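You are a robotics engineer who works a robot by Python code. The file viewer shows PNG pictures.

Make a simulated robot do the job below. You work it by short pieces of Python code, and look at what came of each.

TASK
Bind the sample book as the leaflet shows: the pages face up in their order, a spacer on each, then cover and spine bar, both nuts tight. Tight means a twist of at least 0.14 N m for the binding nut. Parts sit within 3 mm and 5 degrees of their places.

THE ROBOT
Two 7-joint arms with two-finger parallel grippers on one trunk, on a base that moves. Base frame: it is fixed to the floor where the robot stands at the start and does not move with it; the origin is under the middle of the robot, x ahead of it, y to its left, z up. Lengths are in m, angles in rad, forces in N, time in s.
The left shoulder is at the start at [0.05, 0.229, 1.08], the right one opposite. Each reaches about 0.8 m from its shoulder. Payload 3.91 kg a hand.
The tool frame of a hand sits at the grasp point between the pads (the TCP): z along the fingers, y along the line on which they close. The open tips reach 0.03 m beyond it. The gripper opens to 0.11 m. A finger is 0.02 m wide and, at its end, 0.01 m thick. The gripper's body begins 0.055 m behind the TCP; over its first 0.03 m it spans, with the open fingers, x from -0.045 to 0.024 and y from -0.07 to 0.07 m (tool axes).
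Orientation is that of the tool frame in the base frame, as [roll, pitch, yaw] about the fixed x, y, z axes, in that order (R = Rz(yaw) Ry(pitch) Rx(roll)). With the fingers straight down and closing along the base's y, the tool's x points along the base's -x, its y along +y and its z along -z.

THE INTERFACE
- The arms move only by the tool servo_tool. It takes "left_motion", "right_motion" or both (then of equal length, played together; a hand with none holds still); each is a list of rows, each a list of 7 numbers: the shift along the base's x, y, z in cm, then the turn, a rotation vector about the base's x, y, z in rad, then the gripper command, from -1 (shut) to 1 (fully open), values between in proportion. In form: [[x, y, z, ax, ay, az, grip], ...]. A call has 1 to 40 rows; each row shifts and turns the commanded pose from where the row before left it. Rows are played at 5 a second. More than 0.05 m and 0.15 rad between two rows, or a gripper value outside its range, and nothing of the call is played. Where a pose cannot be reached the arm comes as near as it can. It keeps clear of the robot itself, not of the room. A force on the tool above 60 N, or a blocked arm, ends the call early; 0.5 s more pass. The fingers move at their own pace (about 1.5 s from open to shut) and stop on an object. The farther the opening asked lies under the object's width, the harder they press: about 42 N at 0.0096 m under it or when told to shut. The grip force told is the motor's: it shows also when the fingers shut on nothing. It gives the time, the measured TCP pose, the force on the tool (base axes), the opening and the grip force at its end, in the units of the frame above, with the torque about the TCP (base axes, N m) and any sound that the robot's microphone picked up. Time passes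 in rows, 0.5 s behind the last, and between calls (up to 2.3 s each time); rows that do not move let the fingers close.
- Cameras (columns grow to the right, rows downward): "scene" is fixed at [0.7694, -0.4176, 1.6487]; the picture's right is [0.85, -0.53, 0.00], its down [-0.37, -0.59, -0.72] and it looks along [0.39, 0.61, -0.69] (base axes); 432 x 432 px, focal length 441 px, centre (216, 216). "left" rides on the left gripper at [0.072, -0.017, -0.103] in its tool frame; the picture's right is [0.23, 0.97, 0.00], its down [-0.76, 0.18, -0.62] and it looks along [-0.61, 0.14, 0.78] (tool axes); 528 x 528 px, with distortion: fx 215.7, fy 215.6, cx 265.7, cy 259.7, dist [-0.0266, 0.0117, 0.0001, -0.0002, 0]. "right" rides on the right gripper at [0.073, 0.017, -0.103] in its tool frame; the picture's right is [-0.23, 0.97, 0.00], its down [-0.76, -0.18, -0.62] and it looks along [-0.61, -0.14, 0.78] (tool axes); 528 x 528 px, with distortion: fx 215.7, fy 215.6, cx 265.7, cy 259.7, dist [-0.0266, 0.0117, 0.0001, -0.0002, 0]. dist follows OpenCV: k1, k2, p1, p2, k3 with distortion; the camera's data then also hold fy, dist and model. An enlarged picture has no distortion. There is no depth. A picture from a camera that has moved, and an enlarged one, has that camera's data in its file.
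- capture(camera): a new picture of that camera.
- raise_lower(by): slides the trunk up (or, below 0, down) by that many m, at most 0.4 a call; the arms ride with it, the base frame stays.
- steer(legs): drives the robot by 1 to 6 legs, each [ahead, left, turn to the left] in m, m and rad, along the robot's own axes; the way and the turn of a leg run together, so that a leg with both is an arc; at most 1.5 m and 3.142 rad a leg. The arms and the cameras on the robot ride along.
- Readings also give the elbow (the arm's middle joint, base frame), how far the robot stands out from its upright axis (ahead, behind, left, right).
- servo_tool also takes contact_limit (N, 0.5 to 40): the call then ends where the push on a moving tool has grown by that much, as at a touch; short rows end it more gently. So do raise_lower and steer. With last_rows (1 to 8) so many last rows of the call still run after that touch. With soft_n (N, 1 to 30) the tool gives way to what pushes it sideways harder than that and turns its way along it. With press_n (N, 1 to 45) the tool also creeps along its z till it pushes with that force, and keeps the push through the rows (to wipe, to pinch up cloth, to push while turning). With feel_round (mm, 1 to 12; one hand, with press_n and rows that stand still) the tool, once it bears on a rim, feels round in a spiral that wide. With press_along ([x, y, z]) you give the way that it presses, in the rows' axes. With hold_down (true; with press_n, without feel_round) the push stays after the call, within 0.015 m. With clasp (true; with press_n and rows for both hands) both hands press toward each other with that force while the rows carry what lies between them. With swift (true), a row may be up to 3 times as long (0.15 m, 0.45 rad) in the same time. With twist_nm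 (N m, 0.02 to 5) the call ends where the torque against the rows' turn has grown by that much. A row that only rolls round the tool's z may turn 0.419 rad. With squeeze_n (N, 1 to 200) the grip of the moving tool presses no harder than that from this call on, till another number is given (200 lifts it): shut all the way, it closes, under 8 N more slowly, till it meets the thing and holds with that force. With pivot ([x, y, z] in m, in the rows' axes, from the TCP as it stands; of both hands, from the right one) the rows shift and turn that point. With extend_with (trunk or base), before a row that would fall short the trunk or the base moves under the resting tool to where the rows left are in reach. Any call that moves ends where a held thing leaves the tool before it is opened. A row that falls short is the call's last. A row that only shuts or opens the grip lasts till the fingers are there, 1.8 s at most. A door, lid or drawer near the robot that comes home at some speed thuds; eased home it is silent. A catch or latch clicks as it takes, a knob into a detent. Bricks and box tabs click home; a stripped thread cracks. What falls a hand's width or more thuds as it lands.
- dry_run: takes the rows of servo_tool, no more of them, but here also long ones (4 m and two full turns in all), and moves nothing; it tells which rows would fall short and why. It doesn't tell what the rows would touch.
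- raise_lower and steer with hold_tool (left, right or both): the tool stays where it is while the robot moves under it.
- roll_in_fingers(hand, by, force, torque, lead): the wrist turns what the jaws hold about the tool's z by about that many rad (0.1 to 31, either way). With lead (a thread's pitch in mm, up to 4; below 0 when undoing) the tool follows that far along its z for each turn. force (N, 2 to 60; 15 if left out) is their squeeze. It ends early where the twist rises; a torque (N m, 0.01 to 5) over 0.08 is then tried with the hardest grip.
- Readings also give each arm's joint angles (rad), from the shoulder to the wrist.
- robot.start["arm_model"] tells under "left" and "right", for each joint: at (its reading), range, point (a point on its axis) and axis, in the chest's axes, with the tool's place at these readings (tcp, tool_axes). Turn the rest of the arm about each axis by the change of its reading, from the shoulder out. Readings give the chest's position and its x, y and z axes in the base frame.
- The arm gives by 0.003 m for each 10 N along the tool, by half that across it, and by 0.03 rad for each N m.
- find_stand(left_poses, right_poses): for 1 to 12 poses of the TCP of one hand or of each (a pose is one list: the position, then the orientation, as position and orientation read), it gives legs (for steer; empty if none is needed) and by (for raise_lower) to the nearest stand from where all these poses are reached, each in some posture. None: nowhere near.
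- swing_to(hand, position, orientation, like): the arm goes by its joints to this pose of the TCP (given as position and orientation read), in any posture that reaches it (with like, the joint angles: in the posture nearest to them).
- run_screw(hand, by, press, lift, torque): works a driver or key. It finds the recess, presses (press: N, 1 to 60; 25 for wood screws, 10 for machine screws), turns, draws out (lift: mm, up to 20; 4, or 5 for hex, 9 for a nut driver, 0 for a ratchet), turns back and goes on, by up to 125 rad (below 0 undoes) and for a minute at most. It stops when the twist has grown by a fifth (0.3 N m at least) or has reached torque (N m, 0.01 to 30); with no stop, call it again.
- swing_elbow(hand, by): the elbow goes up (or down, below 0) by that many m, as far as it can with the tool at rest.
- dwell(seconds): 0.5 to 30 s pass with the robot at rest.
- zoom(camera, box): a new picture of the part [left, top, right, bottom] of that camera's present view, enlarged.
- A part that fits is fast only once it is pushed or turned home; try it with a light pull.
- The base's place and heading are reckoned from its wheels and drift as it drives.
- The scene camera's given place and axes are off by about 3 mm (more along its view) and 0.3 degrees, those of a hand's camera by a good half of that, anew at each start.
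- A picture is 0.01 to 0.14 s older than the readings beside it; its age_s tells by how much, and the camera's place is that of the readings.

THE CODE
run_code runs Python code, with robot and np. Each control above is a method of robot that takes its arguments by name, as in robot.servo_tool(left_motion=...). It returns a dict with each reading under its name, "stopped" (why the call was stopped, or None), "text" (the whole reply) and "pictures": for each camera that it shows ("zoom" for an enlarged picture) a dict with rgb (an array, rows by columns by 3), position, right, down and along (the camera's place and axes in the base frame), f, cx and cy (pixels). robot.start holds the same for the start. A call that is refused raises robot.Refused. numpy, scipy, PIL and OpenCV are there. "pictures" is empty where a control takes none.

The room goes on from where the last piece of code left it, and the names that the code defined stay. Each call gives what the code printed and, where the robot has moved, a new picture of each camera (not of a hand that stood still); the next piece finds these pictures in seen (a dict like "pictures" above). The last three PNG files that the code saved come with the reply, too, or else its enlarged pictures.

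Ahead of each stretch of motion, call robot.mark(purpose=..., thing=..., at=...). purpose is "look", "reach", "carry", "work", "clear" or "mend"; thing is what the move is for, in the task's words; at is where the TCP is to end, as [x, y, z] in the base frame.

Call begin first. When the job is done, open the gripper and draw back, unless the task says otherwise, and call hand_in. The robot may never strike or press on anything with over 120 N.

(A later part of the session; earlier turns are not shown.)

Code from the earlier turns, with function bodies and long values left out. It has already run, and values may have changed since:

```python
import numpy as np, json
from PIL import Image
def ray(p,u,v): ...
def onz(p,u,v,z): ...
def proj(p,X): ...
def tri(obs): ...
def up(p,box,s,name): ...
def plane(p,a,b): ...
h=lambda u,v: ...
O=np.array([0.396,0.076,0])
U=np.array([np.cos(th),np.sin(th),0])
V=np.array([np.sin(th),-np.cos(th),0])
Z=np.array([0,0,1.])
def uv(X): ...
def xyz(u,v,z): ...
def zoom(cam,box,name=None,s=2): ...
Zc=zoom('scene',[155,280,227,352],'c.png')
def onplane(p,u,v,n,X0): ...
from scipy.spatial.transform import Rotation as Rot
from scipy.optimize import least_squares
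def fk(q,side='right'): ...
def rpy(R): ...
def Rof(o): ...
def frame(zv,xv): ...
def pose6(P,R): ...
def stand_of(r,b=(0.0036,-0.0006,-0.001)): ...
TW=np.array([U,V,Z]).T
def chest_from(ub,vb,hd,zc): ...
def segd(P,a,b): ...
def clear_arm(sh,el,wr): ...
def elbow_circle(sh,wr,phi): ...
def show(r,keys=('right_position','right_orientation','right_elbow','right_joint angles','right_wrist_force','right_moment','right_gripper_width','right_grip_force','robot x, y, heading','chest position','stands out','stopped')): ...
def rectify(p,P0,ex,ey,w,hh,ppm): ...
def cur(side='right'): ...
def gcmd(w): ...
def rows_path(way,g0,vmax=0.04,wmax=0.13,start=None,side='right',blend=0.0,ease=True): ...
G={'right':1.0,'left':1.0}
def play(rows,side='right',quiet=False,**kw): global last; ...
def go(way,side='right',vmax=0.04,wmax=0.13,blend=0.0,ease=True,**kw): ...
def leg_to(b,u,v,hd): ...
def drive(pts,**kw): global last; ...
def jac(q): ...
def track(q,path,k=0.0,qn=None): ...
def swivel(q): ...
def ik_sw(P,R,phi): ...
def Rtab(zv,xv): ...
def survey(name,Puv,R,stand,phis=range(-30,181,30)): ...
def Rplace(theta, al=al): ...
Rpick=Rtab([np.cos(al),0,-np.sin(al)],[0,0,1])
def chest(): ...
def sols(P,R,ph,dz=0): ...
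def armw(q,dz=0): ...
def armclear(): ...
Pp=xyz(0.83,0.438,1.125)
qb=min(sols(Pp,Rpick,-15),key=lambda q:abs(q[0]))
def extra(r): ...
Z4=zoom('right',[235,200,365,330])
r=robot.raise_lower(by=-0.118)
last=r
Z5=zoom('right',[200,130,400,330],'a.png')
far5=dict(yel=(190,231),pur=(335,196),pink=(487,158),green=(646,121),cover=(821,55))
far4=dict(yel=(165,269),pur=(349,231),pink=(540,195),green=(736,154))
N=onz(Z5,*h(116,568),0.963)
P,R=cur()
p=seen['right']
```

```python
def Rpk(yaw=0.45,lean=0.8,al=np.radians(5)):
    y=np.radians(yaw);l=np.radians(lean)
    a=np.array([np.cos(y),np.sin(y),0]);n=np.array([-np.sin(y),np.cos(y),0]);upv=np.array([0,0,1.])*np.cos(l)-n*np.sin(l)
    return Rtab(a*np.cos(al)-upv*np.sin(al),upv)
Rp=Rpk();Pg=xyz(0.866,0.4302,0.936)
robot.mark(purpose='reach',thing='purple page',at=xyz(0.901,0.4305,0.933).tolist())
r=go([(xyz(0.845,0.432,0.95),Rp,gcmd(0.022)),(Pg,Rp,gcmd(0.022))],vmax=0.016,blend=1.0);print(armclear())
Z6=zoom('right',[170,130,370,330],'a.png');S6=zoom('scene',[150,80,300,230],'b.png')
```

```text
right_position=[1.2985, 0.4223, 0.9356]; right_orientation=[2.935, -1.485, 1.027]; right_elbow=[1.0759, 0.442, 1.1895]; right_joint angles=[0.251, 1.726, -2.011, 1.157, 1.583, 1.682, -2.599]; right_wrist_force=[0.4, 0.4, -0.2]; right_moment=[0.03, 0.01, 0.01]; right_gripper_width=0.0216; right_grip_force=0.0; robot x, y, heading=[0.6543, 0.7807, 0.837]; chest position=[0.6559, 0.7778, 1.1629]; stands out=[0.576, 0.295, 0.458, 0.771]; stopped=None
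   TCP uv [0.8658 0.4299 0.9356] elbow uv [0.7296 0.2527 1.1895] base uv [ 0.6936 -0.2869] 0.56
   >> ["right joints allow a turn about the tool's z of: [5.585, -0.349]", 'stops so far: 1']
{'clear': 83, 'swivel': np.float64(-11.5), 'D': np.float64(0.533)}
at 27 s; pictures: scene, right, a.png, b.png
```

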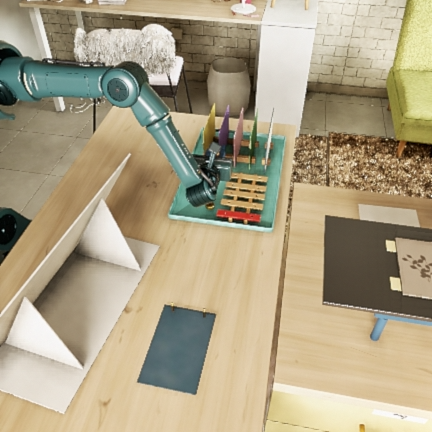

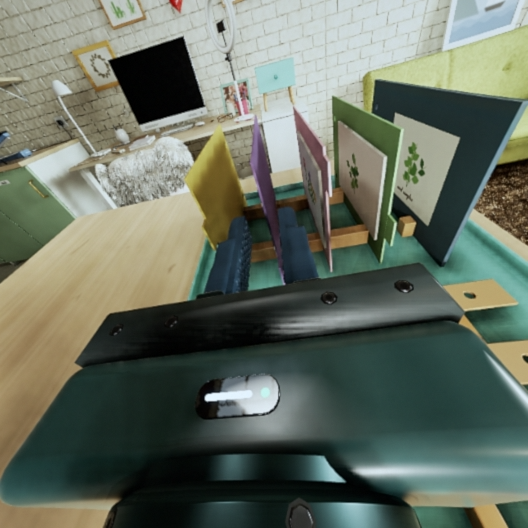

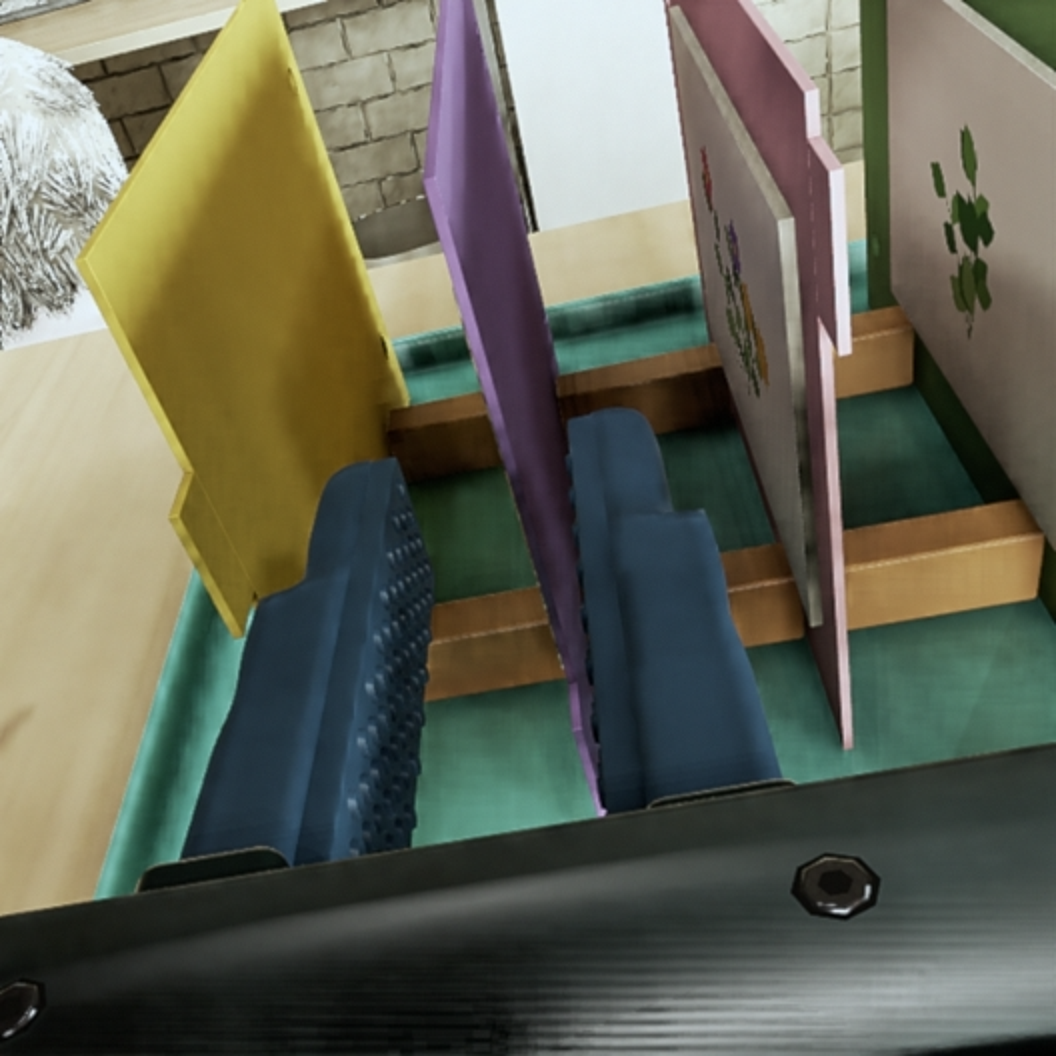

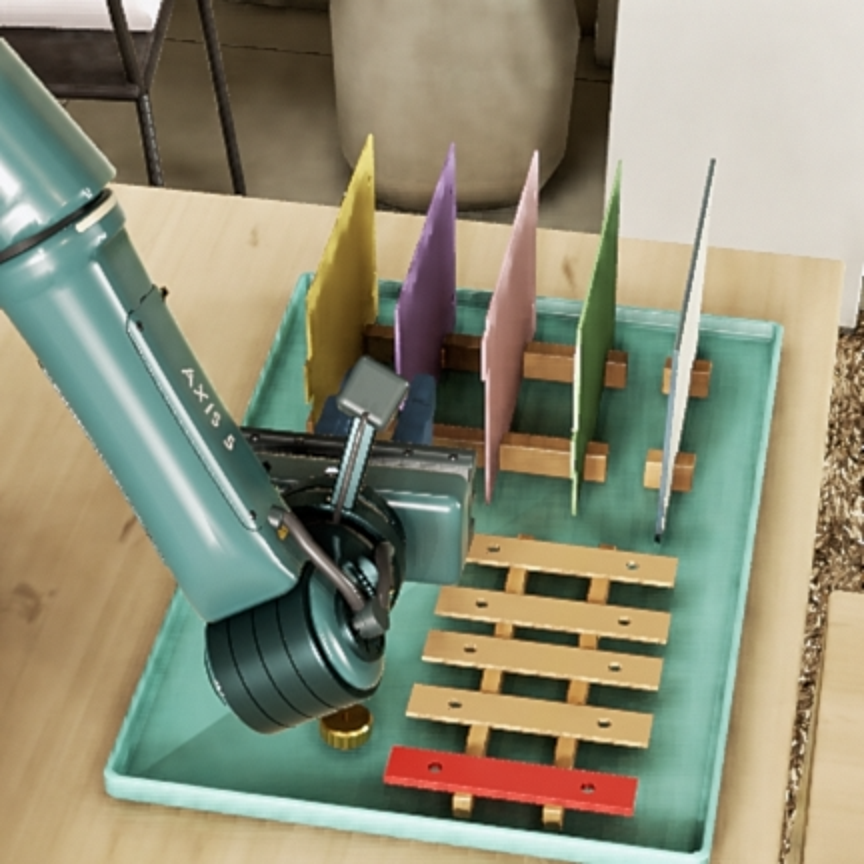

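```python
P,R=cur()
def tool(X): return (R.T@(X-P)).round(4)
R6p=seen['right']
for k,a,b in(('yel',(116,568),(81,260)),('pur',(339,521),(429,177)),('pink',(581,473),(812,92))):
    X,e=tri([(Z5,*h(*a)),(Z6,*h(*b))]);print(k,uv(X),tool(X),e)
Z6b=zoom('right',[220,80,340,200],'a.png')
print('cam in tool',tool(R6p['position']))
# fingertips: top inner corners
for q in[(397,459),(568,421)]: print('tip',tool(onplane(Z6,*h(*q),R[:,2],P+0.029*R[:,2])))
for q in[(429,177),(503,459),(571,682)]: print('edge',uv(onplane(Z6,*h(*q),U,xyz(0.908,0,0))),tool(onplane(Z6,*h(*q),U,xyz(0.908,0,0))))
print('pink bottom',uv(onplane(Z6,*h(848,748),U,xyz(0.908,0,0))))
print('cover near top/bottom',[uv(onplane(R6p,*q,V,xyz(0,0.565,0))) for q in[(441,265),(375,80)]])
```

```text
yel [0.9023 0.3872 0.9723] [ 0.0403 -0.0422  0.033 ] [array([ 0.7, -0.4]), array([-1. ,  0.5])]
pur [0.9019 0.4301 0.9726] [0.0399 0.0006 0.0329] [array([ 0.7, -0.1]), array([-1. ,  0.1])]
pink [0.9021 0.4734 0.972 ] [0.0386 0.0439 0.0335] [array([ 0.1, -0. ]), array([-0.1, -0. ])]
cam in tool [ 0.0712  0.0169 -0.1034]
tip [ 0.0087 -0.012   0.029 ]
tip [0.0088 0.0106 0.029 ]
edge [0.908  0.4297 0.9706] [0.0385 0.0001 0.0391]
edge [0.908  0.4301 0.9309] [-0.0011 -0.0002  0.0425]
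edge [0.908  0.4321 0.8859] [-0.046   0.0011  0.0462]
pink bottom [0.908  0.4781 0.8581]
cover near top/bottom [array([0.8917, 0.565 , 0.8623]), array([1.066 , 0.565 , 0.9748])]
at 27 s; pictures: a.png
```

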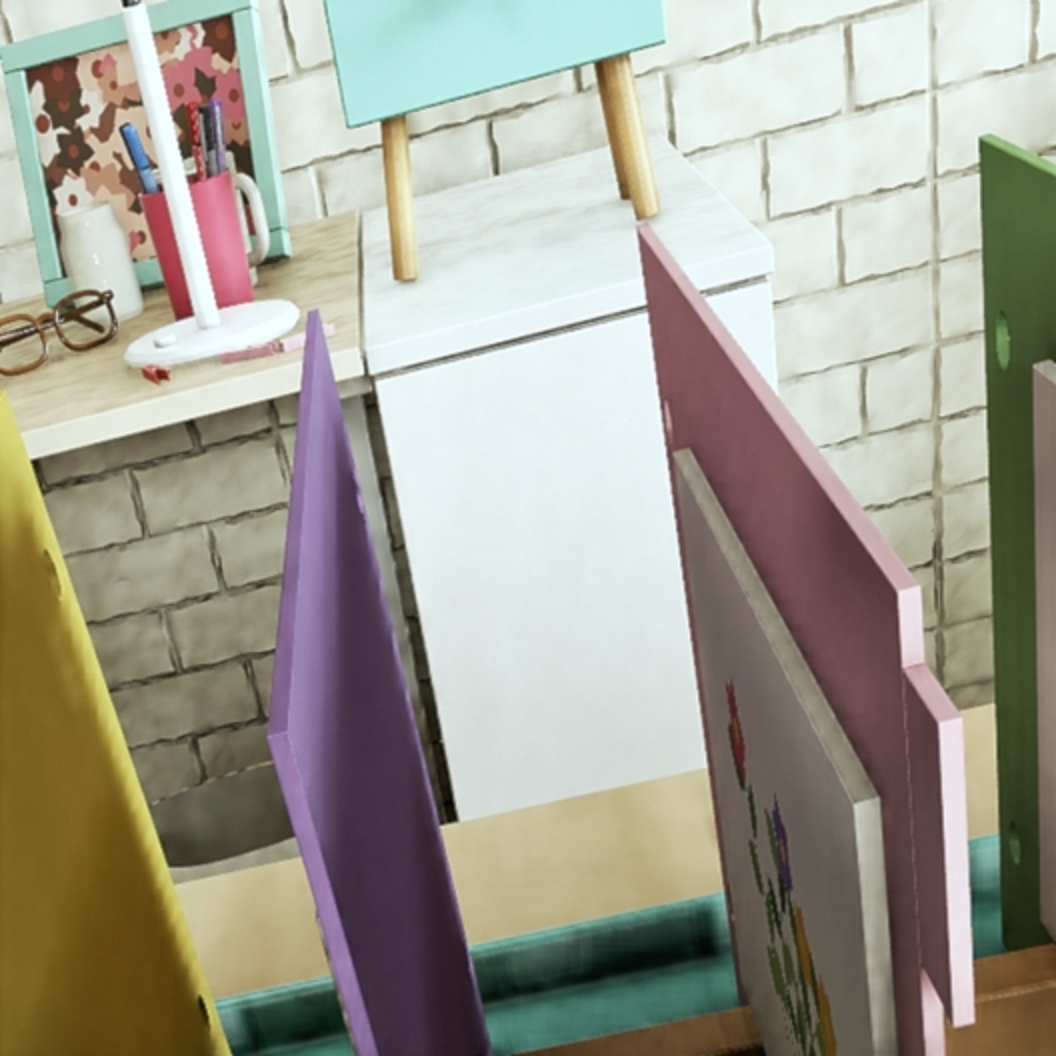

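```python
Pq=P+0.031*R[:,2]+0.0003*R[:,1]
robot.mark(purpose='reach',thing='purple page',at=Pq.tolist())
rows=rows_path([(Pq,Rp,gcmd(0.014))],G['right'],vmax=0.012)+[[0,0,0,0,0,0,-1.0]]
r=play(rows);print(armclear())
Z7=zoom('right',[190,90,390,290],'a.png')
```

```text
right_position=[1.3204, 0.4435, 0.9341]; right_orientation=[2.921, -1.477, 1.041]; right_elbow=[1.0764, 0.444, 1.1937]; right_joint angles=[0.276, 1.742, -1.911, 1.169, 1.517, 1.566, -2.599]; right_wrist_force=[1.2, -1.6, -0.4]; right_moment=[-0.06, -0.05, 0.12]; right_gripper_width=0.0023; right_grip_force=41.9; robot x, y, heading=[0.6543, 0.7806, 0.837]; chest position=[0.656, 0.7777, 1.1629]; stands out=[0.576, 0.295, 0.458, 0.773]; stopped=None
   TCP uv [0.8962 0.4317 0.9341] elbow uv [0.7314 0.2518 1.1937] base uv [ 0.6935 -0.2868] 0.56
   >> ["right joints allow a turn about the tool's z of: [5.585, -0.349]", 'stops so far: 1']
{'clear': 95, 'swivel': np.float64(-3.7), 'D': np.float64(0.531)}
at 29 s; pictures: scene, right, a.png
```

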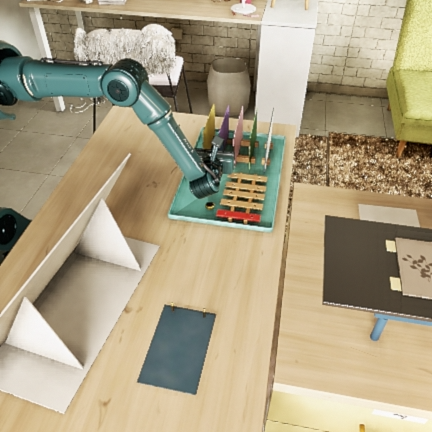

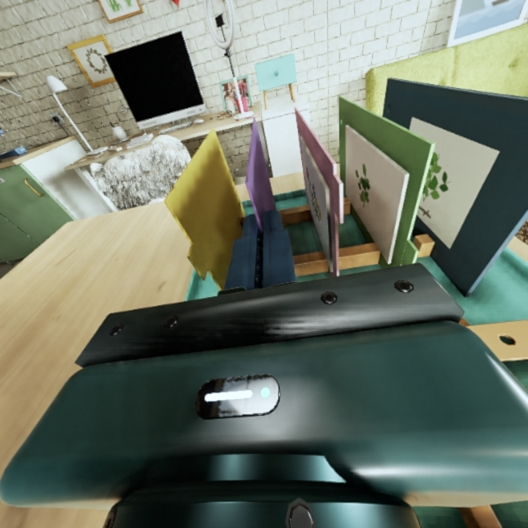

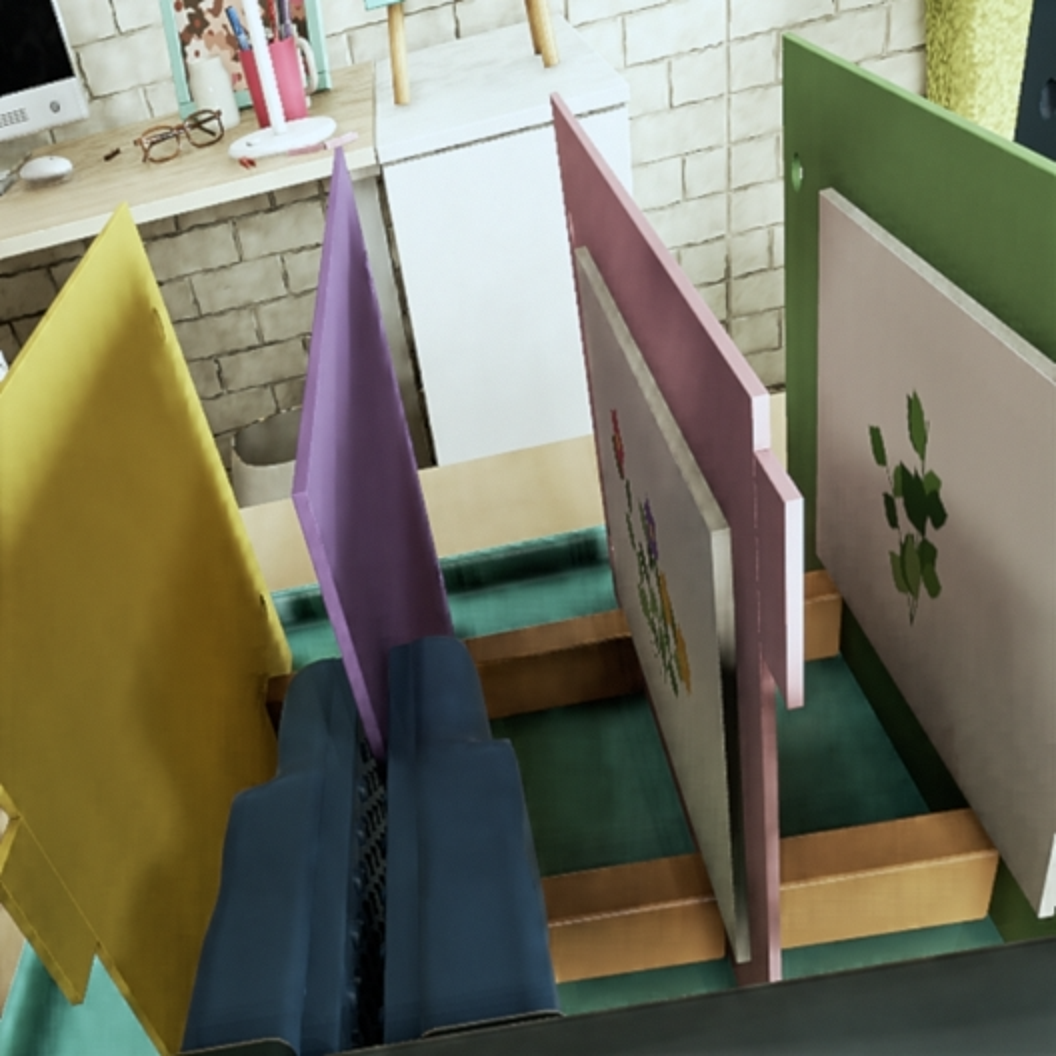

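```python
for k,qs,v in(('green',[(1003,340),(1014,843),(986,136)],0.5165),):
    print([uv(onplane(Z6b,*h(*q),V,xyz(0,v,0))) for q in qs])
print(tri([(Z6b,*h(1003,340)),(Z7,*h(797,172))])[0]-O, uv(tri([(Z6b,*h(1003,340)),(Z7,*h(797,172))])[0]))
P,R=cur();Pgrip,Rgrip=P.copy(),R.copy()
def Rlay(theta,al=np.radians(5),yaw=0.0):
    return Rot.from_rotvec(Z*yaw).as_matrix()@Rplace(np.radians(theta),al)
Rc=Rlay(16,yaw=np.radians(1.9))
Pc=xyz(0.925,0.475,1.10)
way=[(P+0.025*Z,Rp,-1),(P+0.145*Z,Rp,-1),(Pc,Rc,-1)]
rows=rows_path(way[:1],-1,vmax=0.012,ease=False)+rows_path(way[1:],-1,start=way[0][:2],blend=0.8)
print(len(rows),robot.dry_run(right_motion=rows)['text'])
robot.mark(purpose='carry',thing='purple page',at=Pc.tolist())
r=play(rows);print(armclear())
```

```text
[array([1.0452, 0.5165, 0.9525]), array([1.0375, 0.5165, 0.8902]), array([1.0537, 0.5165, 0.9727])]
[1.11579247 0.43826377 0.94480188] [1.0779 0.5247 0.9448]
20 every row is in reach
right_position=[1.3735, 0.436, 1.0975]; right_orientation=[-1.852, 0.033, -0.633]; right_elbow=[1.0711, 0.4705, 1.2863]; right_joint angles=[0.005, 2.051, -1.587, 1.019, 1.278, 1.531, -0.517]; right_wrist_force=[-0.8, 1.1, -0.1]; right_moment=[-0.03, 0.0, 0.01]; right_gripper_width=0.0023; right_grip_force=42.2; robot x, y, heading=[0.6543, 0.7807, 0.837]; chest position=[0.6559, 0.7779, 1.1625]; stands out=[0.576, 0.295, 0.458, 0.873]; stopped=None
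   TCP uv [0.9266 0.4759 1.0975] elbow uv [0.7473 0.2299 1.2863] base uv [ 0.6936 -0.2869] 0.56
   >> ["right joints allow a turn about the tool's z of: [3.491, -2.443]", 'stops so far: 1']
{'clear': 153, 'swivel': np.float64(-0.5), 'D': np.float64(0.552)}
at 34 s; pictures: scene, right
```

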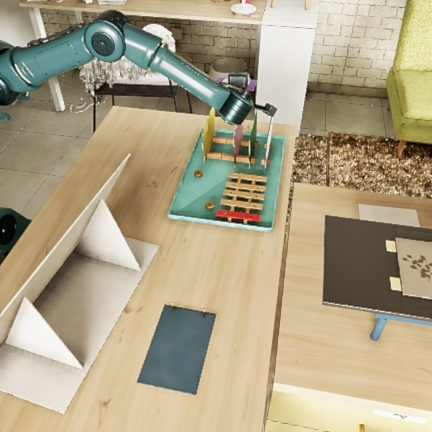

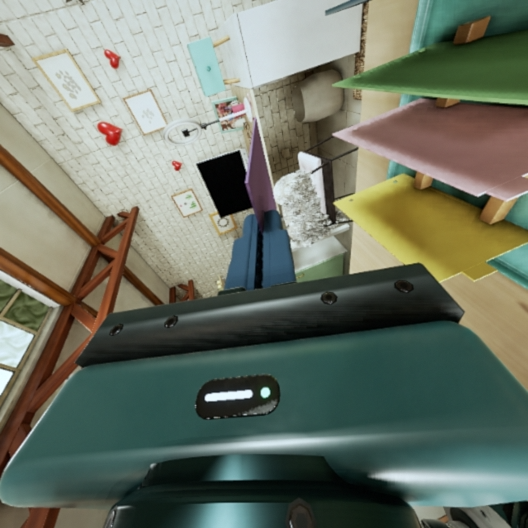

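```python
def driveclear(du):
    p,R,pts=armw(last['right_joint angles'])
    return min(int(1000*clear_arm(pts[1]+U*d,pts[3]+U*d,pts[5]+U*d)) for d in np.linspace(0,du,30))
print(driveclear(-0.68))
assert driveclear(-0.68)>40
robot.mark(purpose='carry',thing='purple page',at=xyz(0.245,0.475,1.1).tolist())
r=drive([(0.012,-0.287,0.0)]);print(armclear())
```

```text
67
right_position=[0.9213, -0.0592, 1.0979]; right_orientation=[-1.851, 0.029, -0.634]; right_elbow=[0.6187, -0.0238, 1.2894]; right_joint angles=[0.007, 2.051, -1.588, 1.019, 1.278, 1.534, -0.52]; right_wrist_force=[-0.1, -1.1, -0.1]; right_moment=[-0.02, 0.0, 0.04]; right_gripper_width=0.0023; right_grip_force=41.7; robot x, y, heading=[0.2091, 0.2851, 0.832]; chest position=[0.2062, 0.2842, 1.1616]; stands out=[0.577, 0.295, 0.458, 0.873]; stopped=None
   TCP uv [0.256  0.4782 1.0979] elbow uv [0.0773 0.2315 1.2894] base uv [ 0.0274 -0.2791] 0.27
[[-0.682, 0.003, -0.01]] 37.4 ['stops so far: 1']
{'clear': 118, 'swivel': np.float64(-0.5), 'D': np.float64(0.552)}
at 37 s; pictures: scene, right, left
```

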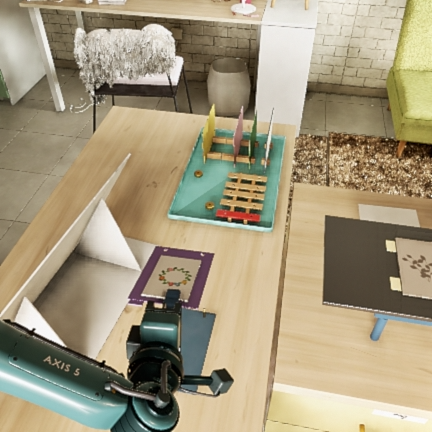

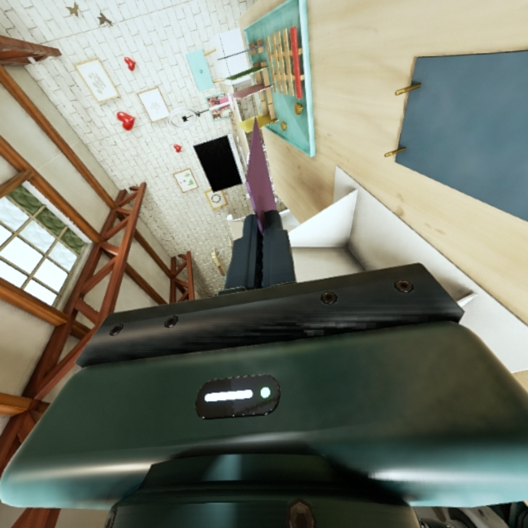

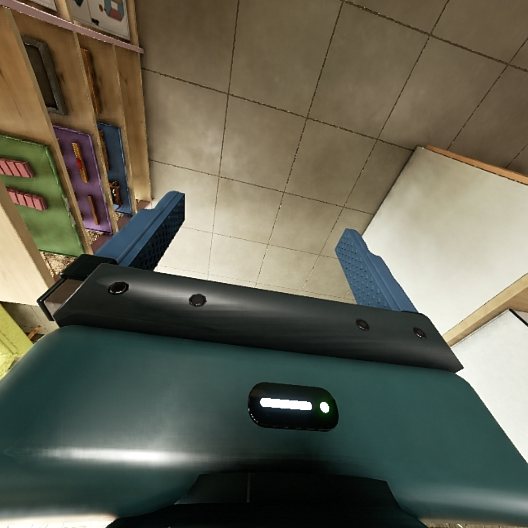

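```python
R8p=seen['right']
S8=zoom('scene',[122,232,222,332],'a.png');Z8=zoom('right',[355,50,475,170],'b.png');Z8b=zoom('right',[200,110,310,220],'c.png')
```

```text
at 37 s; pictures: a.png, b.png, c.png
```

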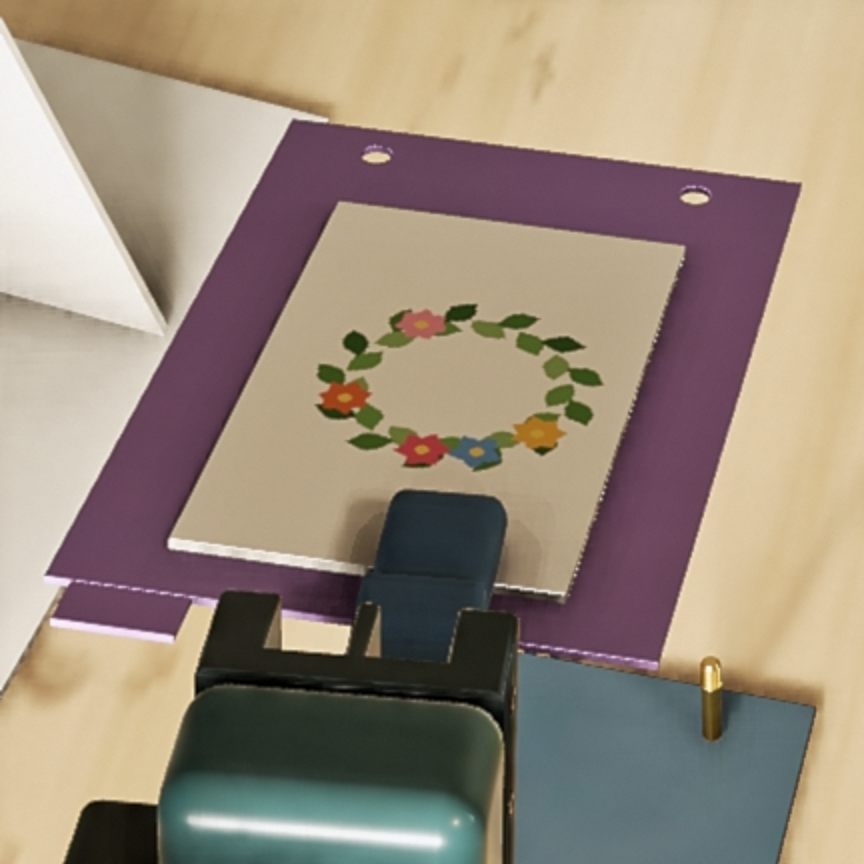

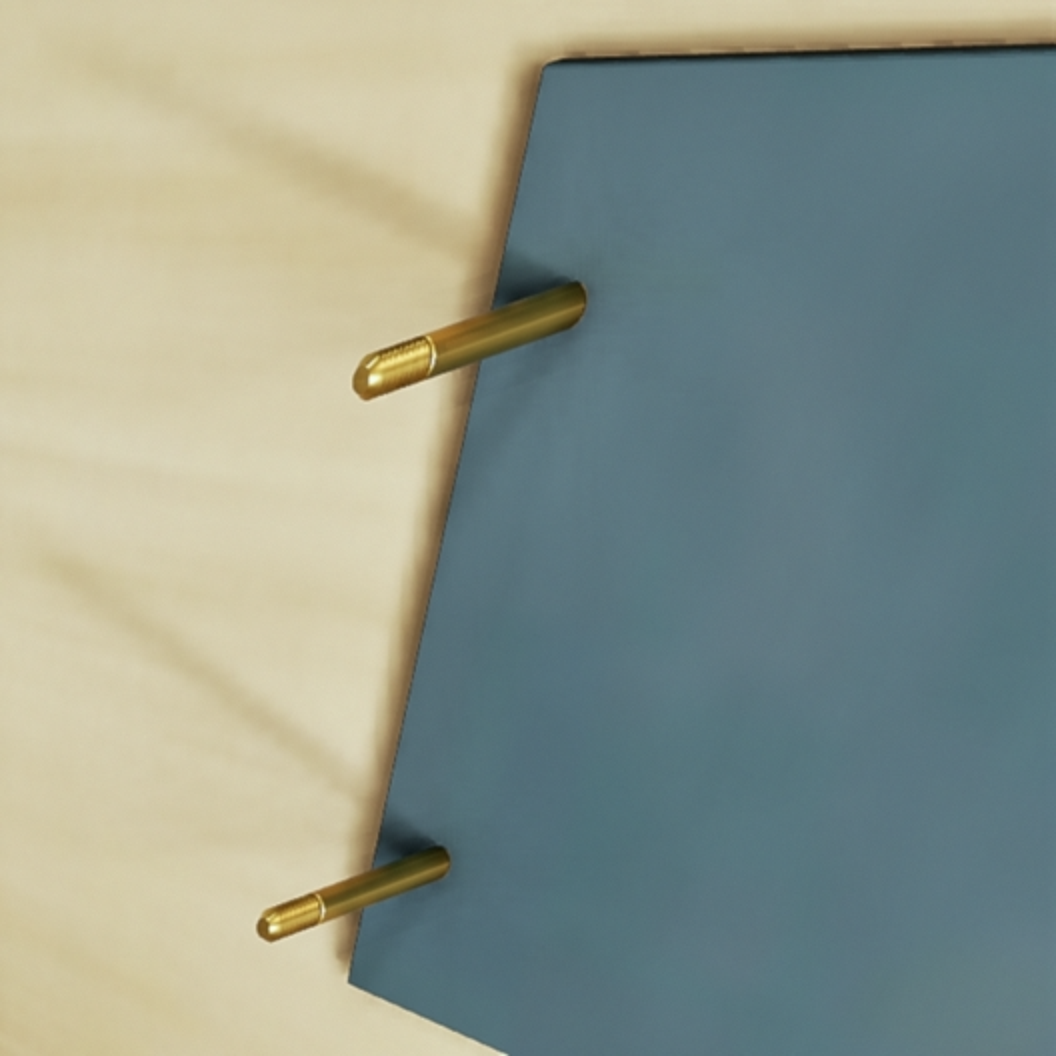

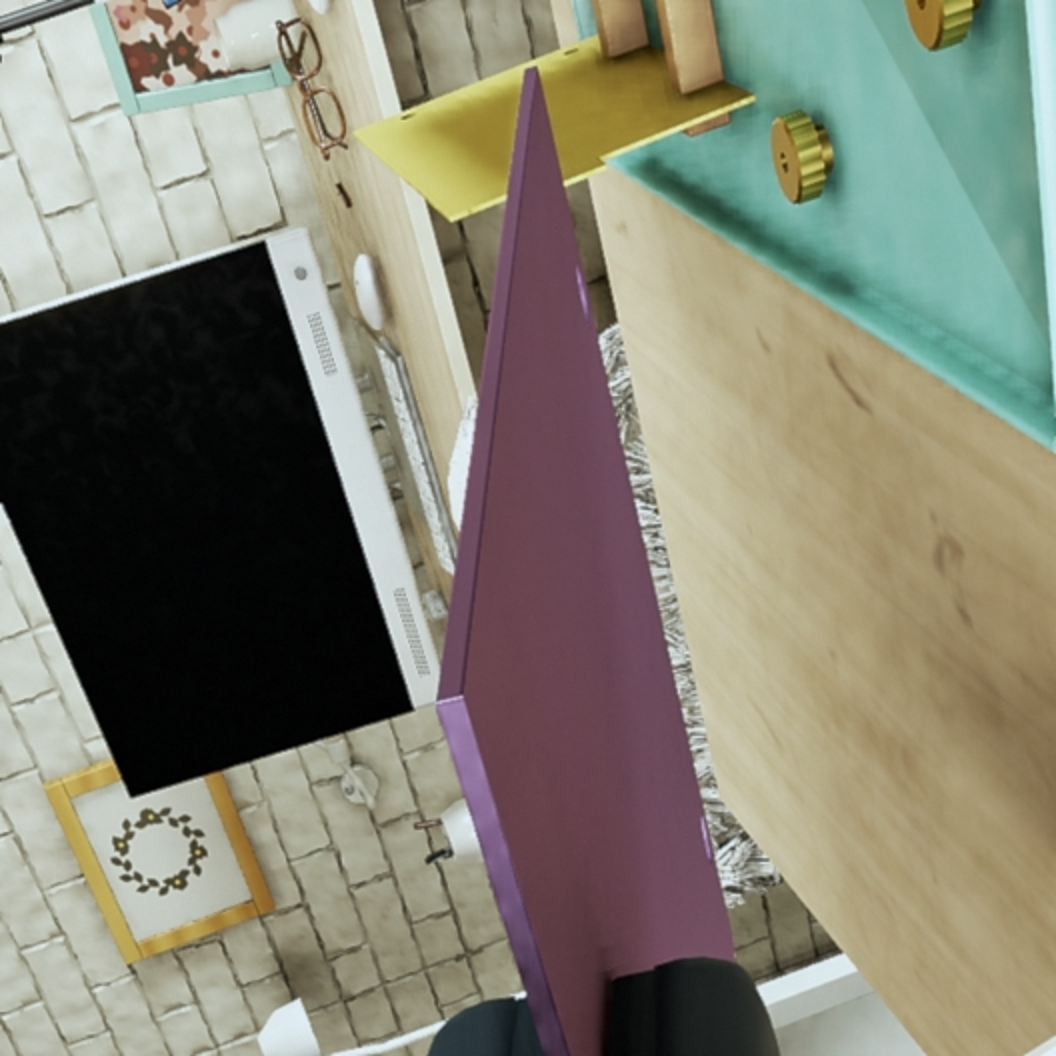

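```python
P,R=cur()
pts={k:onplane(S8,*h(*q),R[:,1],P) for k,q in dict(fL=(293,120),fR=(801,184),nL=(45,576),nR=(659,661),hL=(377,153),hR=(695,194),tipL=(398,491),tipR=(503,500)).items()}
for k,X in pts.items(): print(k,tool(X),uv(X))
n=np.linalg.norm
print('W',n(pts['fL']-pts['fR']),n(pts['nL']-pts['nR']),'L',n(pts['fL']-pts['nL']),n(pts['fR']-pts['nR']),'holes',n(pts['hL']-pts['hR']))
e=(pts['fR']-pts['fL']);e/=n(e);f=np.cross(e,R[:,1]);print([((pts[k]-pts['fL'])@e,(pts[k]-pts['fL'])@f) for k in('hL','hR')])
print('hole d',n(onplane(S8,*h(361,153),R[:,1],P)-onplane(S8,*h(394,154),R[:,1],P)))
# posts
for zb in(0.855,0.858,0.861):
    bR=onz(Z8,*h(572,302),zb);bL=onz(Z8,*h(438,861),zb);c1=onz(Z8,*h(544,67),zb);c2=onz(Z8,*h(350,982),zb)
    print(zb,uv(bL),uv(bR),n(bR-bL),n(c1-c2),'tips',uv(onplane(Z8,*h(265,927),U,bL)),uv(onplane(Z8,*h(364,379),U,bR)))
```

```text
fL [-0.0555  0.      0.1579] [0.4007 0.4052 1.0559]
fR [ 0.0522 -0.      0.1474] [0.4024 0.5134 1.0557]
nL [-0.0712  0.      0.0041] [0.2522 0.407  1.0988]
nR [ 0.0373  0.     -0.006 ] [0.2544 0.516  1.0985]
hL [-0.036   0.      0.1475] [0.3929 0.4257 1.0582]
hR [0.0308 0.     0.1407] [0.3937 0.4929 1.0581]
tipL [-0.0141 -0.      0.0354] [0.2883 0.4602 1.0885]
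tipR [ 0.0051 -0.      0.035 ] [0.29   0.4793 1.0881]
W 0.10815325918802238 0.10898323568859203 L 0.15456958714755786 0.15409235157254933 holes 0.06714458156638542
[(np.float64(0.020350999975092297), np.float64(-0.008455691275377104)), (np.float64(0.08749506398296512), np.float64(-0.008719324034459606))]
hole d 0.00682192627233427
0.855 [0.4127 0.42   0.855 ] [0.4107 0.4904 0.855 ] 0.0704746679011078 0.11686575570047554 tips [0.4127 0.4198 0.8856] [0.4107 0.4901 0.8855]
0.858 [0.4097 0.4217 0.858 ] [0.4077 0.4913 0.858 ] 0.06963634909181624 0.11547560000221456 tips [0.4097 0.4215 0.8882] [0.4077 0.491  0.8882]
0.861 [0.4067 0.4234 0.861 ] [0.4048 0.4921 0.861 ] 0.06879803028252476 0.11408544430395363 tips [0.4067 0.4232 0.8908] [0.4048 0.4918 0.8908]
at 37 s; pictures: none, as the robot has not moved
```

```python
HS=0.0684
def fit_page(p,P,R,px,W=0.110,Lp=0.1565,hd=0.0088,prior=(0.0399,0.002,5.4),yu=0.0008):
    # px: near top corner, far top corner, upper hole, lower hole (all on the underside)
    def model(a):
        x,z,ang,y0,sy,sx=a;l=np.array([np.sin(ang),sy,np.cos(ang)]);w=np.array([-np.cos(ang),sx,np.sin(ang)]);N=np.array([x,y0,z])
        return np.array([N,N+Lp*l,N+(Lp-hd)*l+(W-HS)/2*w,N+(Lp-hd)*l+(W+HS)/2*w])
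    def res(a):
        M=model(a);e=[(proj(p,P+R@m)-np.array(h(*q)))/0.7 for m,q in zip(M,px) if q is not None]
        return np.r_[np.ravel(e),(a[0]-prior[0])/0.0015,(a[1]-prior[1])/0.0015,(a[2]-np.radians(prior[2]))/0.01,(a[3]-yu)/0.001,a[4]/0.02,a[5]/0.02]
    s=least_squares(res,[prior[0],prior[1],np.radians(prior[2]),yu,0,0],x_scale=1e-3)
    print('fit',s.x.round(4),'res',s.fun.round(1));return model(s.x)
M=fit_page(Z8b,P,R,[(463,698),(538,69),(580,292),(705,838)]);print(M.round(4))
def lay_pose(M,postL,postR,theta,height):
    """tool pose that puts the holes 'height' above the post tips, page tilted by theta about the hole line"""
    hR,hL=M[2],M[3];e=(hR-hL)/n(hR-hL);l=M[1]-M[0];l=l-e*(l@e);l/=n(l)
    E=postR-postL;E[2]=0;E/=n(E);Lh=np.cross(Z,E);Lw=Lh*np.cos(np.radians(theta))-Z*np.sin(np.radians(theta))
    Rn=np.array([E,Lw,np.cross(E,Lw)]).T@np.array([e,l,np.cross(e,l)])
    return (postL+postR)/2+height*Z-Rn@((hR+hL)/2),Rn
tL=xyz(0.4067,0.4232,0.8915);tR=xyz(0.4048,0.4918,0.8915)
Ph,Rh=lay_pose(M,tL,tR,16,0.012);print(uv(Ph),uv(Ph-0.19*Rh[:,2]))
for ph in(0,10,20):
    for q in sols(Ph,Rh,ph):
        pts=armw(q)[2];print(ph,q.round(2),int(1000*clear_arm(pts[1],pts[3],pts[5])))
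rows=rows_path([(Ph,Rh,-1)],-1,vmax=0.03);print(robot.dry_run(right_motion=rows)['text'])
```

```text
fit [ 0.0373  0.0073  0.0962  0.0002  0.0132 -0.0005] res [ 0.  -0.1 -1.3 -2.6  1.4  2.4 -0.1  0.7 -1.7  3.5  0.2 -0.6  0.7 -0. ]
[[ 0.0373  0.0002  0.0073]
 [ 0.0524  0.0023  0.1631]
 [ 0.0308  0.0022  0.1563]
 [-0.0373  0.0022  0.1629]]
[0.2529 0.4718 0.9473] [0.07  0.485 0.997]
0 [ 0.09  1.74 -1.66  0.94  1.32  1.44 -0.75] 45
10 [ 0.53  1.76 -1.94  0.94  1.16  1.37 -0.72] 61
20 [ 0.88  1.79 -2.12  0.94  1.    1.3  -0.68] 75
every row is in reach
at 37 s; pictures: scene
```

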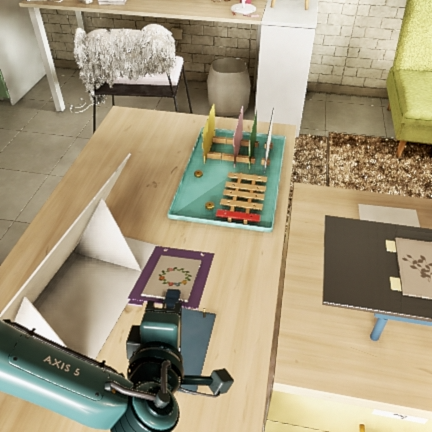

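```python
for hd in(0.009,0.010,0.012):
    M=fit_page(Z8b,P,R,[(463,698),(538,69),(580,292),(705,838)],Lp=0.16,hd=hd);print(M[2:].round(4).tolist())
M=fit_page(Z8b,P,R,[(463,698),(538,69),(580,292),(705,838)],Lp=0.16,hd=0.010)
Ph,Rh=lay_pose(M,tL,tR,14,0.010)
robot.mark(purpose='carry',thing='purple page',at=Ph.tolist())
r=go([(Ph,Rh,-1)],vmax=0.03);print(armclear())
R9p=seen['right']
S9=zoom('scene',[152,268,224,340],'a.png');Z9=zoom('right',[225,105,335,215],'b.png')
```

```text
fit [ 0.038   0.0053  0.0889  0.0006  0.0104 -0.0003] res [-0.  -0.1 -1.2 -2.1  1.4  2.1 -0.2  0.2 -1.3  2.2 -0.5 -0.2  0.5 -0. ]
[[0.0307, 0.0021, 0.1575], [-0.0375, 0.0021, 0.1636]]
fit [0.0377 0.0063 0.0909 0.0004 0.0111 0.0004] res [ 0.  -0.1 -1.2 -2.7  1.3  2.8 -0.1  0.3 -1.5  2.9 -0.3 -0.4  0.6  0. ]
[[0.0306, 0.0021, 0.1575], [-0.0375, 0.0021, 0.1638]]
fit [0.037  0.0083 0.095  0.0001 0.0127 0.0017] res [ 0.  -0.2 -1.2 -4.1  1.1  4.3  0.1  0.5 -1.9  4.2  0.1 -0.7  0.6  0.1]
[[0.0304, 0.002, 0.1576], [-0.0377, 0.0021, 0.1641]]
fit [0.0377 0.0063 0.0909 0.0004 0.0111 0.0004] res [ 0.  -0.1 -1.2 -2.7  1.3  2.8 -0.1  0.3 -1.5  2.9 -0.3 -0.4  0.6  0. ]
right_position=[0.9097, -0.0589, 0.9409]; right_orientation=[-1.805, 0.023, -0.684]; right_elbow=[0.6353, -0.0468, 1.1817]; right_joint angles=[0.082, 1.705, -1.682, 0.923, 1.372, 1.478, -0.766]; right_wrist_force=[0.6, 0.3, 0.1]; right_moment=[-0.04, 0.0, 0.01]; right_gripper_width=0.0023; right_grip_force=42.3; robot x, y, heading=[0.2088, 0.2848, 0.832]; chest position=[0.2054, 0.2851, 1.162]; stands out=[0.576, 0.295, 0.458, 0.86]; stopped=None
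   TCP uv [0.2484 0.4694 0.9409] elbow uv [0.0716 0.2593 1.1817] base uv [ 0.027  -0.2791] 0.27
   >> ["right joints allow a turn about the tool's z of: [3.665, -2.094]", 'stops so far: 1']
{'clear': 38, 'swivel': np.float64(-1.7), 'D': np.float64(0.564)}
at 39 s; pictures: scene, right, a.png, b.png
```

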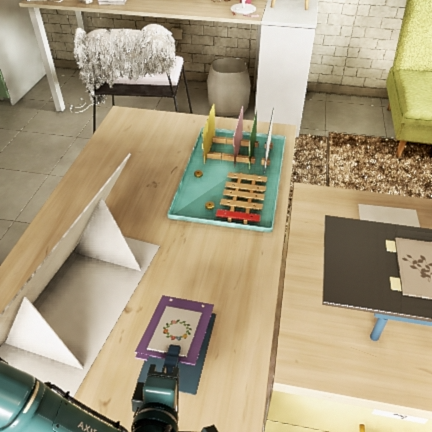

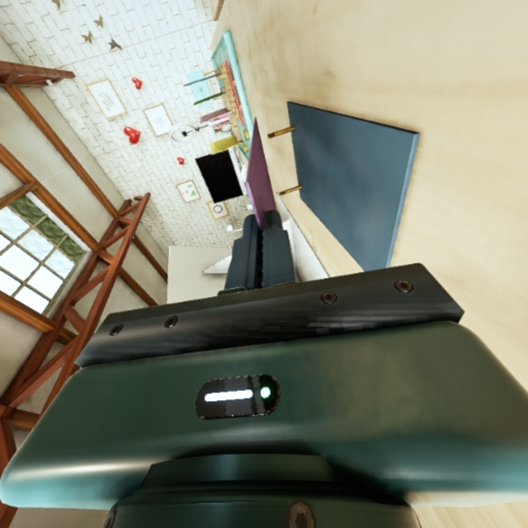

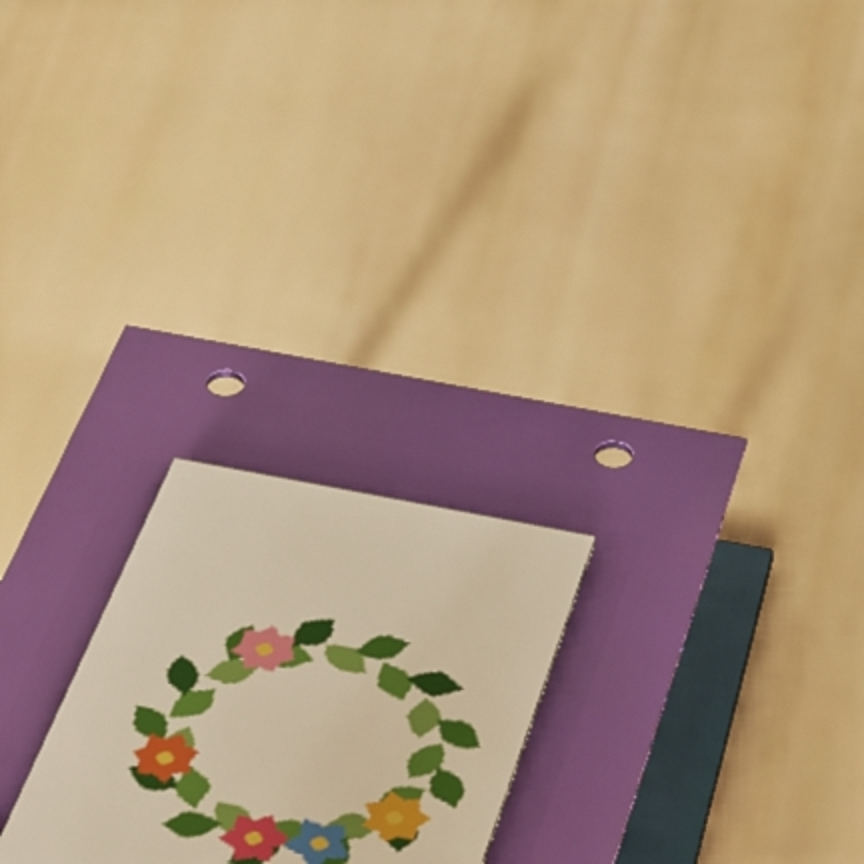

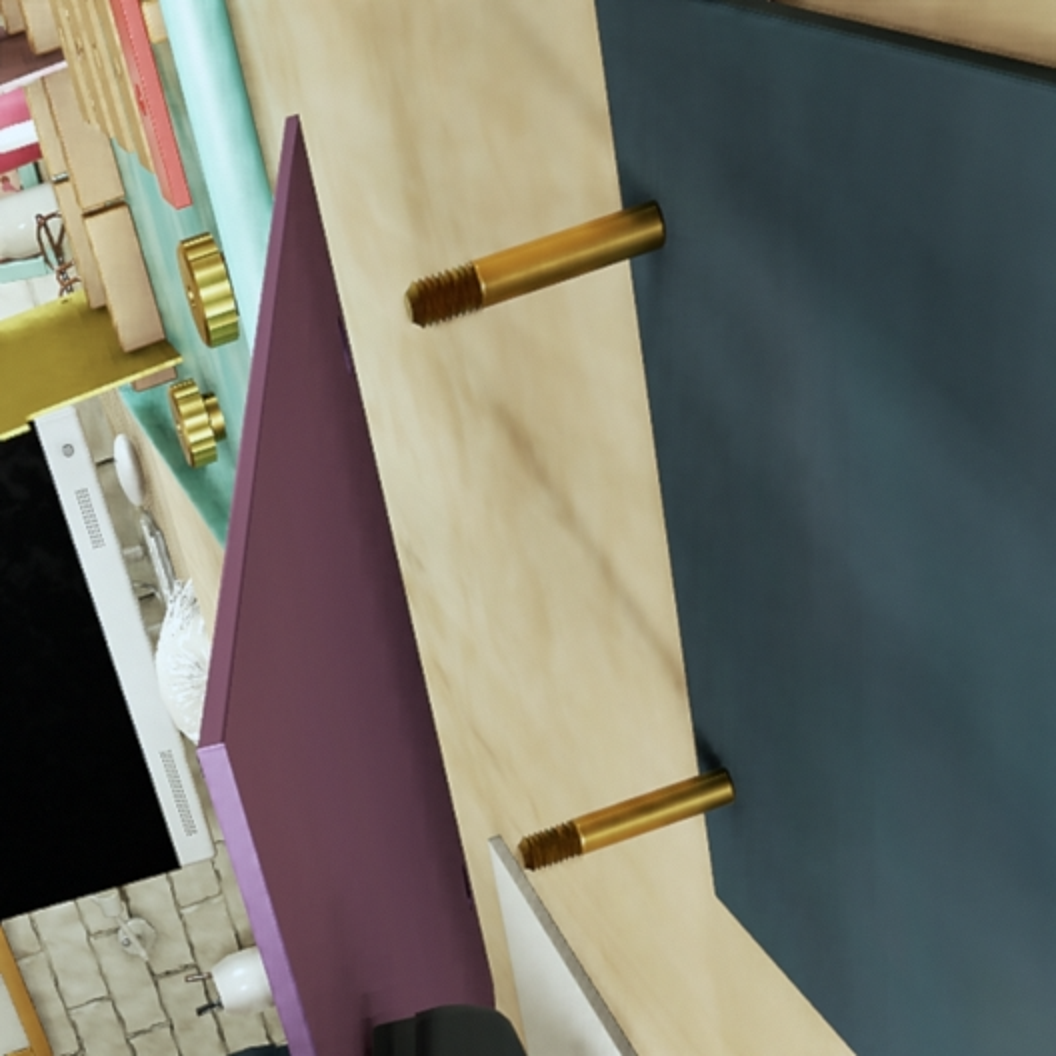

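```python
P,R=cur()
tR_,e1=tri([(Z8,*h(363,379)),(Z9,*h(407,304))]);tL_,e2=tri([(Z8,*h(264,927)),(Z9,*h(519,855))])
bR_,e3=tri([(Z8,*h(572,302)),(Z9,*h(659,224))]);bL_,e4=tri([(Z8,*h(438,861)),(Z9,*h(729,785))])
print(uv(tL_),uv(tR_),uv(bL_),uv(bR_),e1,e2,e3,e4,n(tL_-tR_))
TS={'L':onz(Zc,*h(206,269),0.8905),'R':onz(Zc,*h(591,340),0.8905)};print(uv(TS['L']),uv(TS['R']),n(TS['L']-TS['R']))
def offset(Sp,spx,Hp,hpx,tpx,tipH,key,thick=0.0015):
    # put the tip on its ray in this very picture, keep the range
    o,d=ray(Hp,*h(*tpx));T=o+d*((tipH-o)@d)
    def res(x):
        a=(proj(Sp,TS[key]+x+thick*Z)-h(*spx))*n(TS[key]-Sp['position'])/Sp['f']
        b=(proj(Hp,T+x)-h(*hpx))*n(T-Hp['position'])/Hp['f'];return np.r_[a,b]*1000
    s=least_squares(res,[0,0,0.01],x_scale=1e-3);print(key,'hole-tip (u,v,z) mm',(TW.T@s.x*1000).round(2),'res',s.fun.round(2));return s.x,T
dL,TL=offset(S9,(226,381),Z9,(465,878),(519,855),tL_,'L');dR,TR=offset(S9,(614,453),Z9,(344,345),(407,304),tR_,'R')
print('holes in tool',tool(TL+dL),tool(TR+dR))
```

```text
[0.4045 0.4248 0.8931] [0.4024 0.4929 0.8931] [0.4051 0.4244 0.8627] [0.403  0.4926 0.8627] [array([ 0.2, -1.9]), array([0.4, 1.9])] [array([-0.1, -1. ]), array([0.3, 1. ])] [array([ 0. , -0.2]), array([0.2, 0.2])] [array([-0. , -0.3]), array([0.2, 0.3])] 0.06811255538575031
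[0.3972 0.4248 0.8905] [0.3949 0.4928 0.8905] 0.06801041375783788
L hole-tip (u,v,z) mm [ 0.01 -1.38  7.77] res [ 0.77 -0.21  0.32  0.71]
R hole-tip (u,v,z) mm [-0.76 -1.78  8.17] res [ 0.11 -0.    0.03  0.08]
holes in tool [-0.0354  0.003   0.1638] [0.032  0.0027 0.1566]
at 39 s; pictures: none, as the robot has not moved
```

```python
def corr_pose(P,R,TL,TR,dL,dR,height,yawgain=1.0):
    hL,hR=TL+dL,TR+dR;a=hR-hL;b=TR-TL
    yaw=np.arctan2(np.cross(a,b)[2],a[:2]@b[:2])*yawgain;Q=Rot.from_rotvec(Z*yaw).as_matrix();c=(hL+hR)/2
    print('yaw corr',np.degrees(yaw).round(2))
    return (TL+TR)/2+height*Z+Q@(P-c),Q@R
P1,R1=corr_pose(P,R,TL,TR,dL,dR,0.004,0.5)
robot.mark(purpose='carry',thing='purple page',at=(P1-0.02*Z).tolist())
rows=rows_path([(P1,R1,-1)],-1,vmax=0.003,ease=False)+[[0,0,-0.3,0,0,0,-1]]*3
r=play(rows,contact_limit=3);print(armclear())
S10=zoom('scene',[152,268,224,340],'a.png');Z10=zoom('right',[225,105,335,215],'b.png')
```

```text
yaw corr 0.33
right_position=[0.9134, -0.0603, 0.9275]; right_orientation=[-1.803, 0.024, -0.677]; right_elbow=[0.6377, -0.0449, 1.1662]; right_joint angles=[0.079, 1.649, -1.691, 0.853, 1.382, 1.492, -0.752]; right_wrist_force=[0.0, 0.0, -0.8]; right_moment=[0.0, 0.01, -0.05]; right_gripper_width=0.0023; right_grip_force=42.5; robot x, y, heading=[0.2088, 0.2848, 0.832]; chest position=[0.2053, 0.2852, 1.1619]; stands out=[0.576, 0.295, 0.458, 0.863]; stopped=None
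   TCP uv [0.2499 0.4731 0.9275] elbow uv [0.0746 0.2597 1.1662] base uv [ 0.027  -0.2791] 0.27
   >> ["right joints allow a turn about the tool's z of: [3.665, -2.094]", 'stops so far: 1']
{'clear': 28, 'swivel': np.float64(-2.5), 'D': np.float64(0.572)}
at 41 s; pictures: scene, right, a.png, b.png
```

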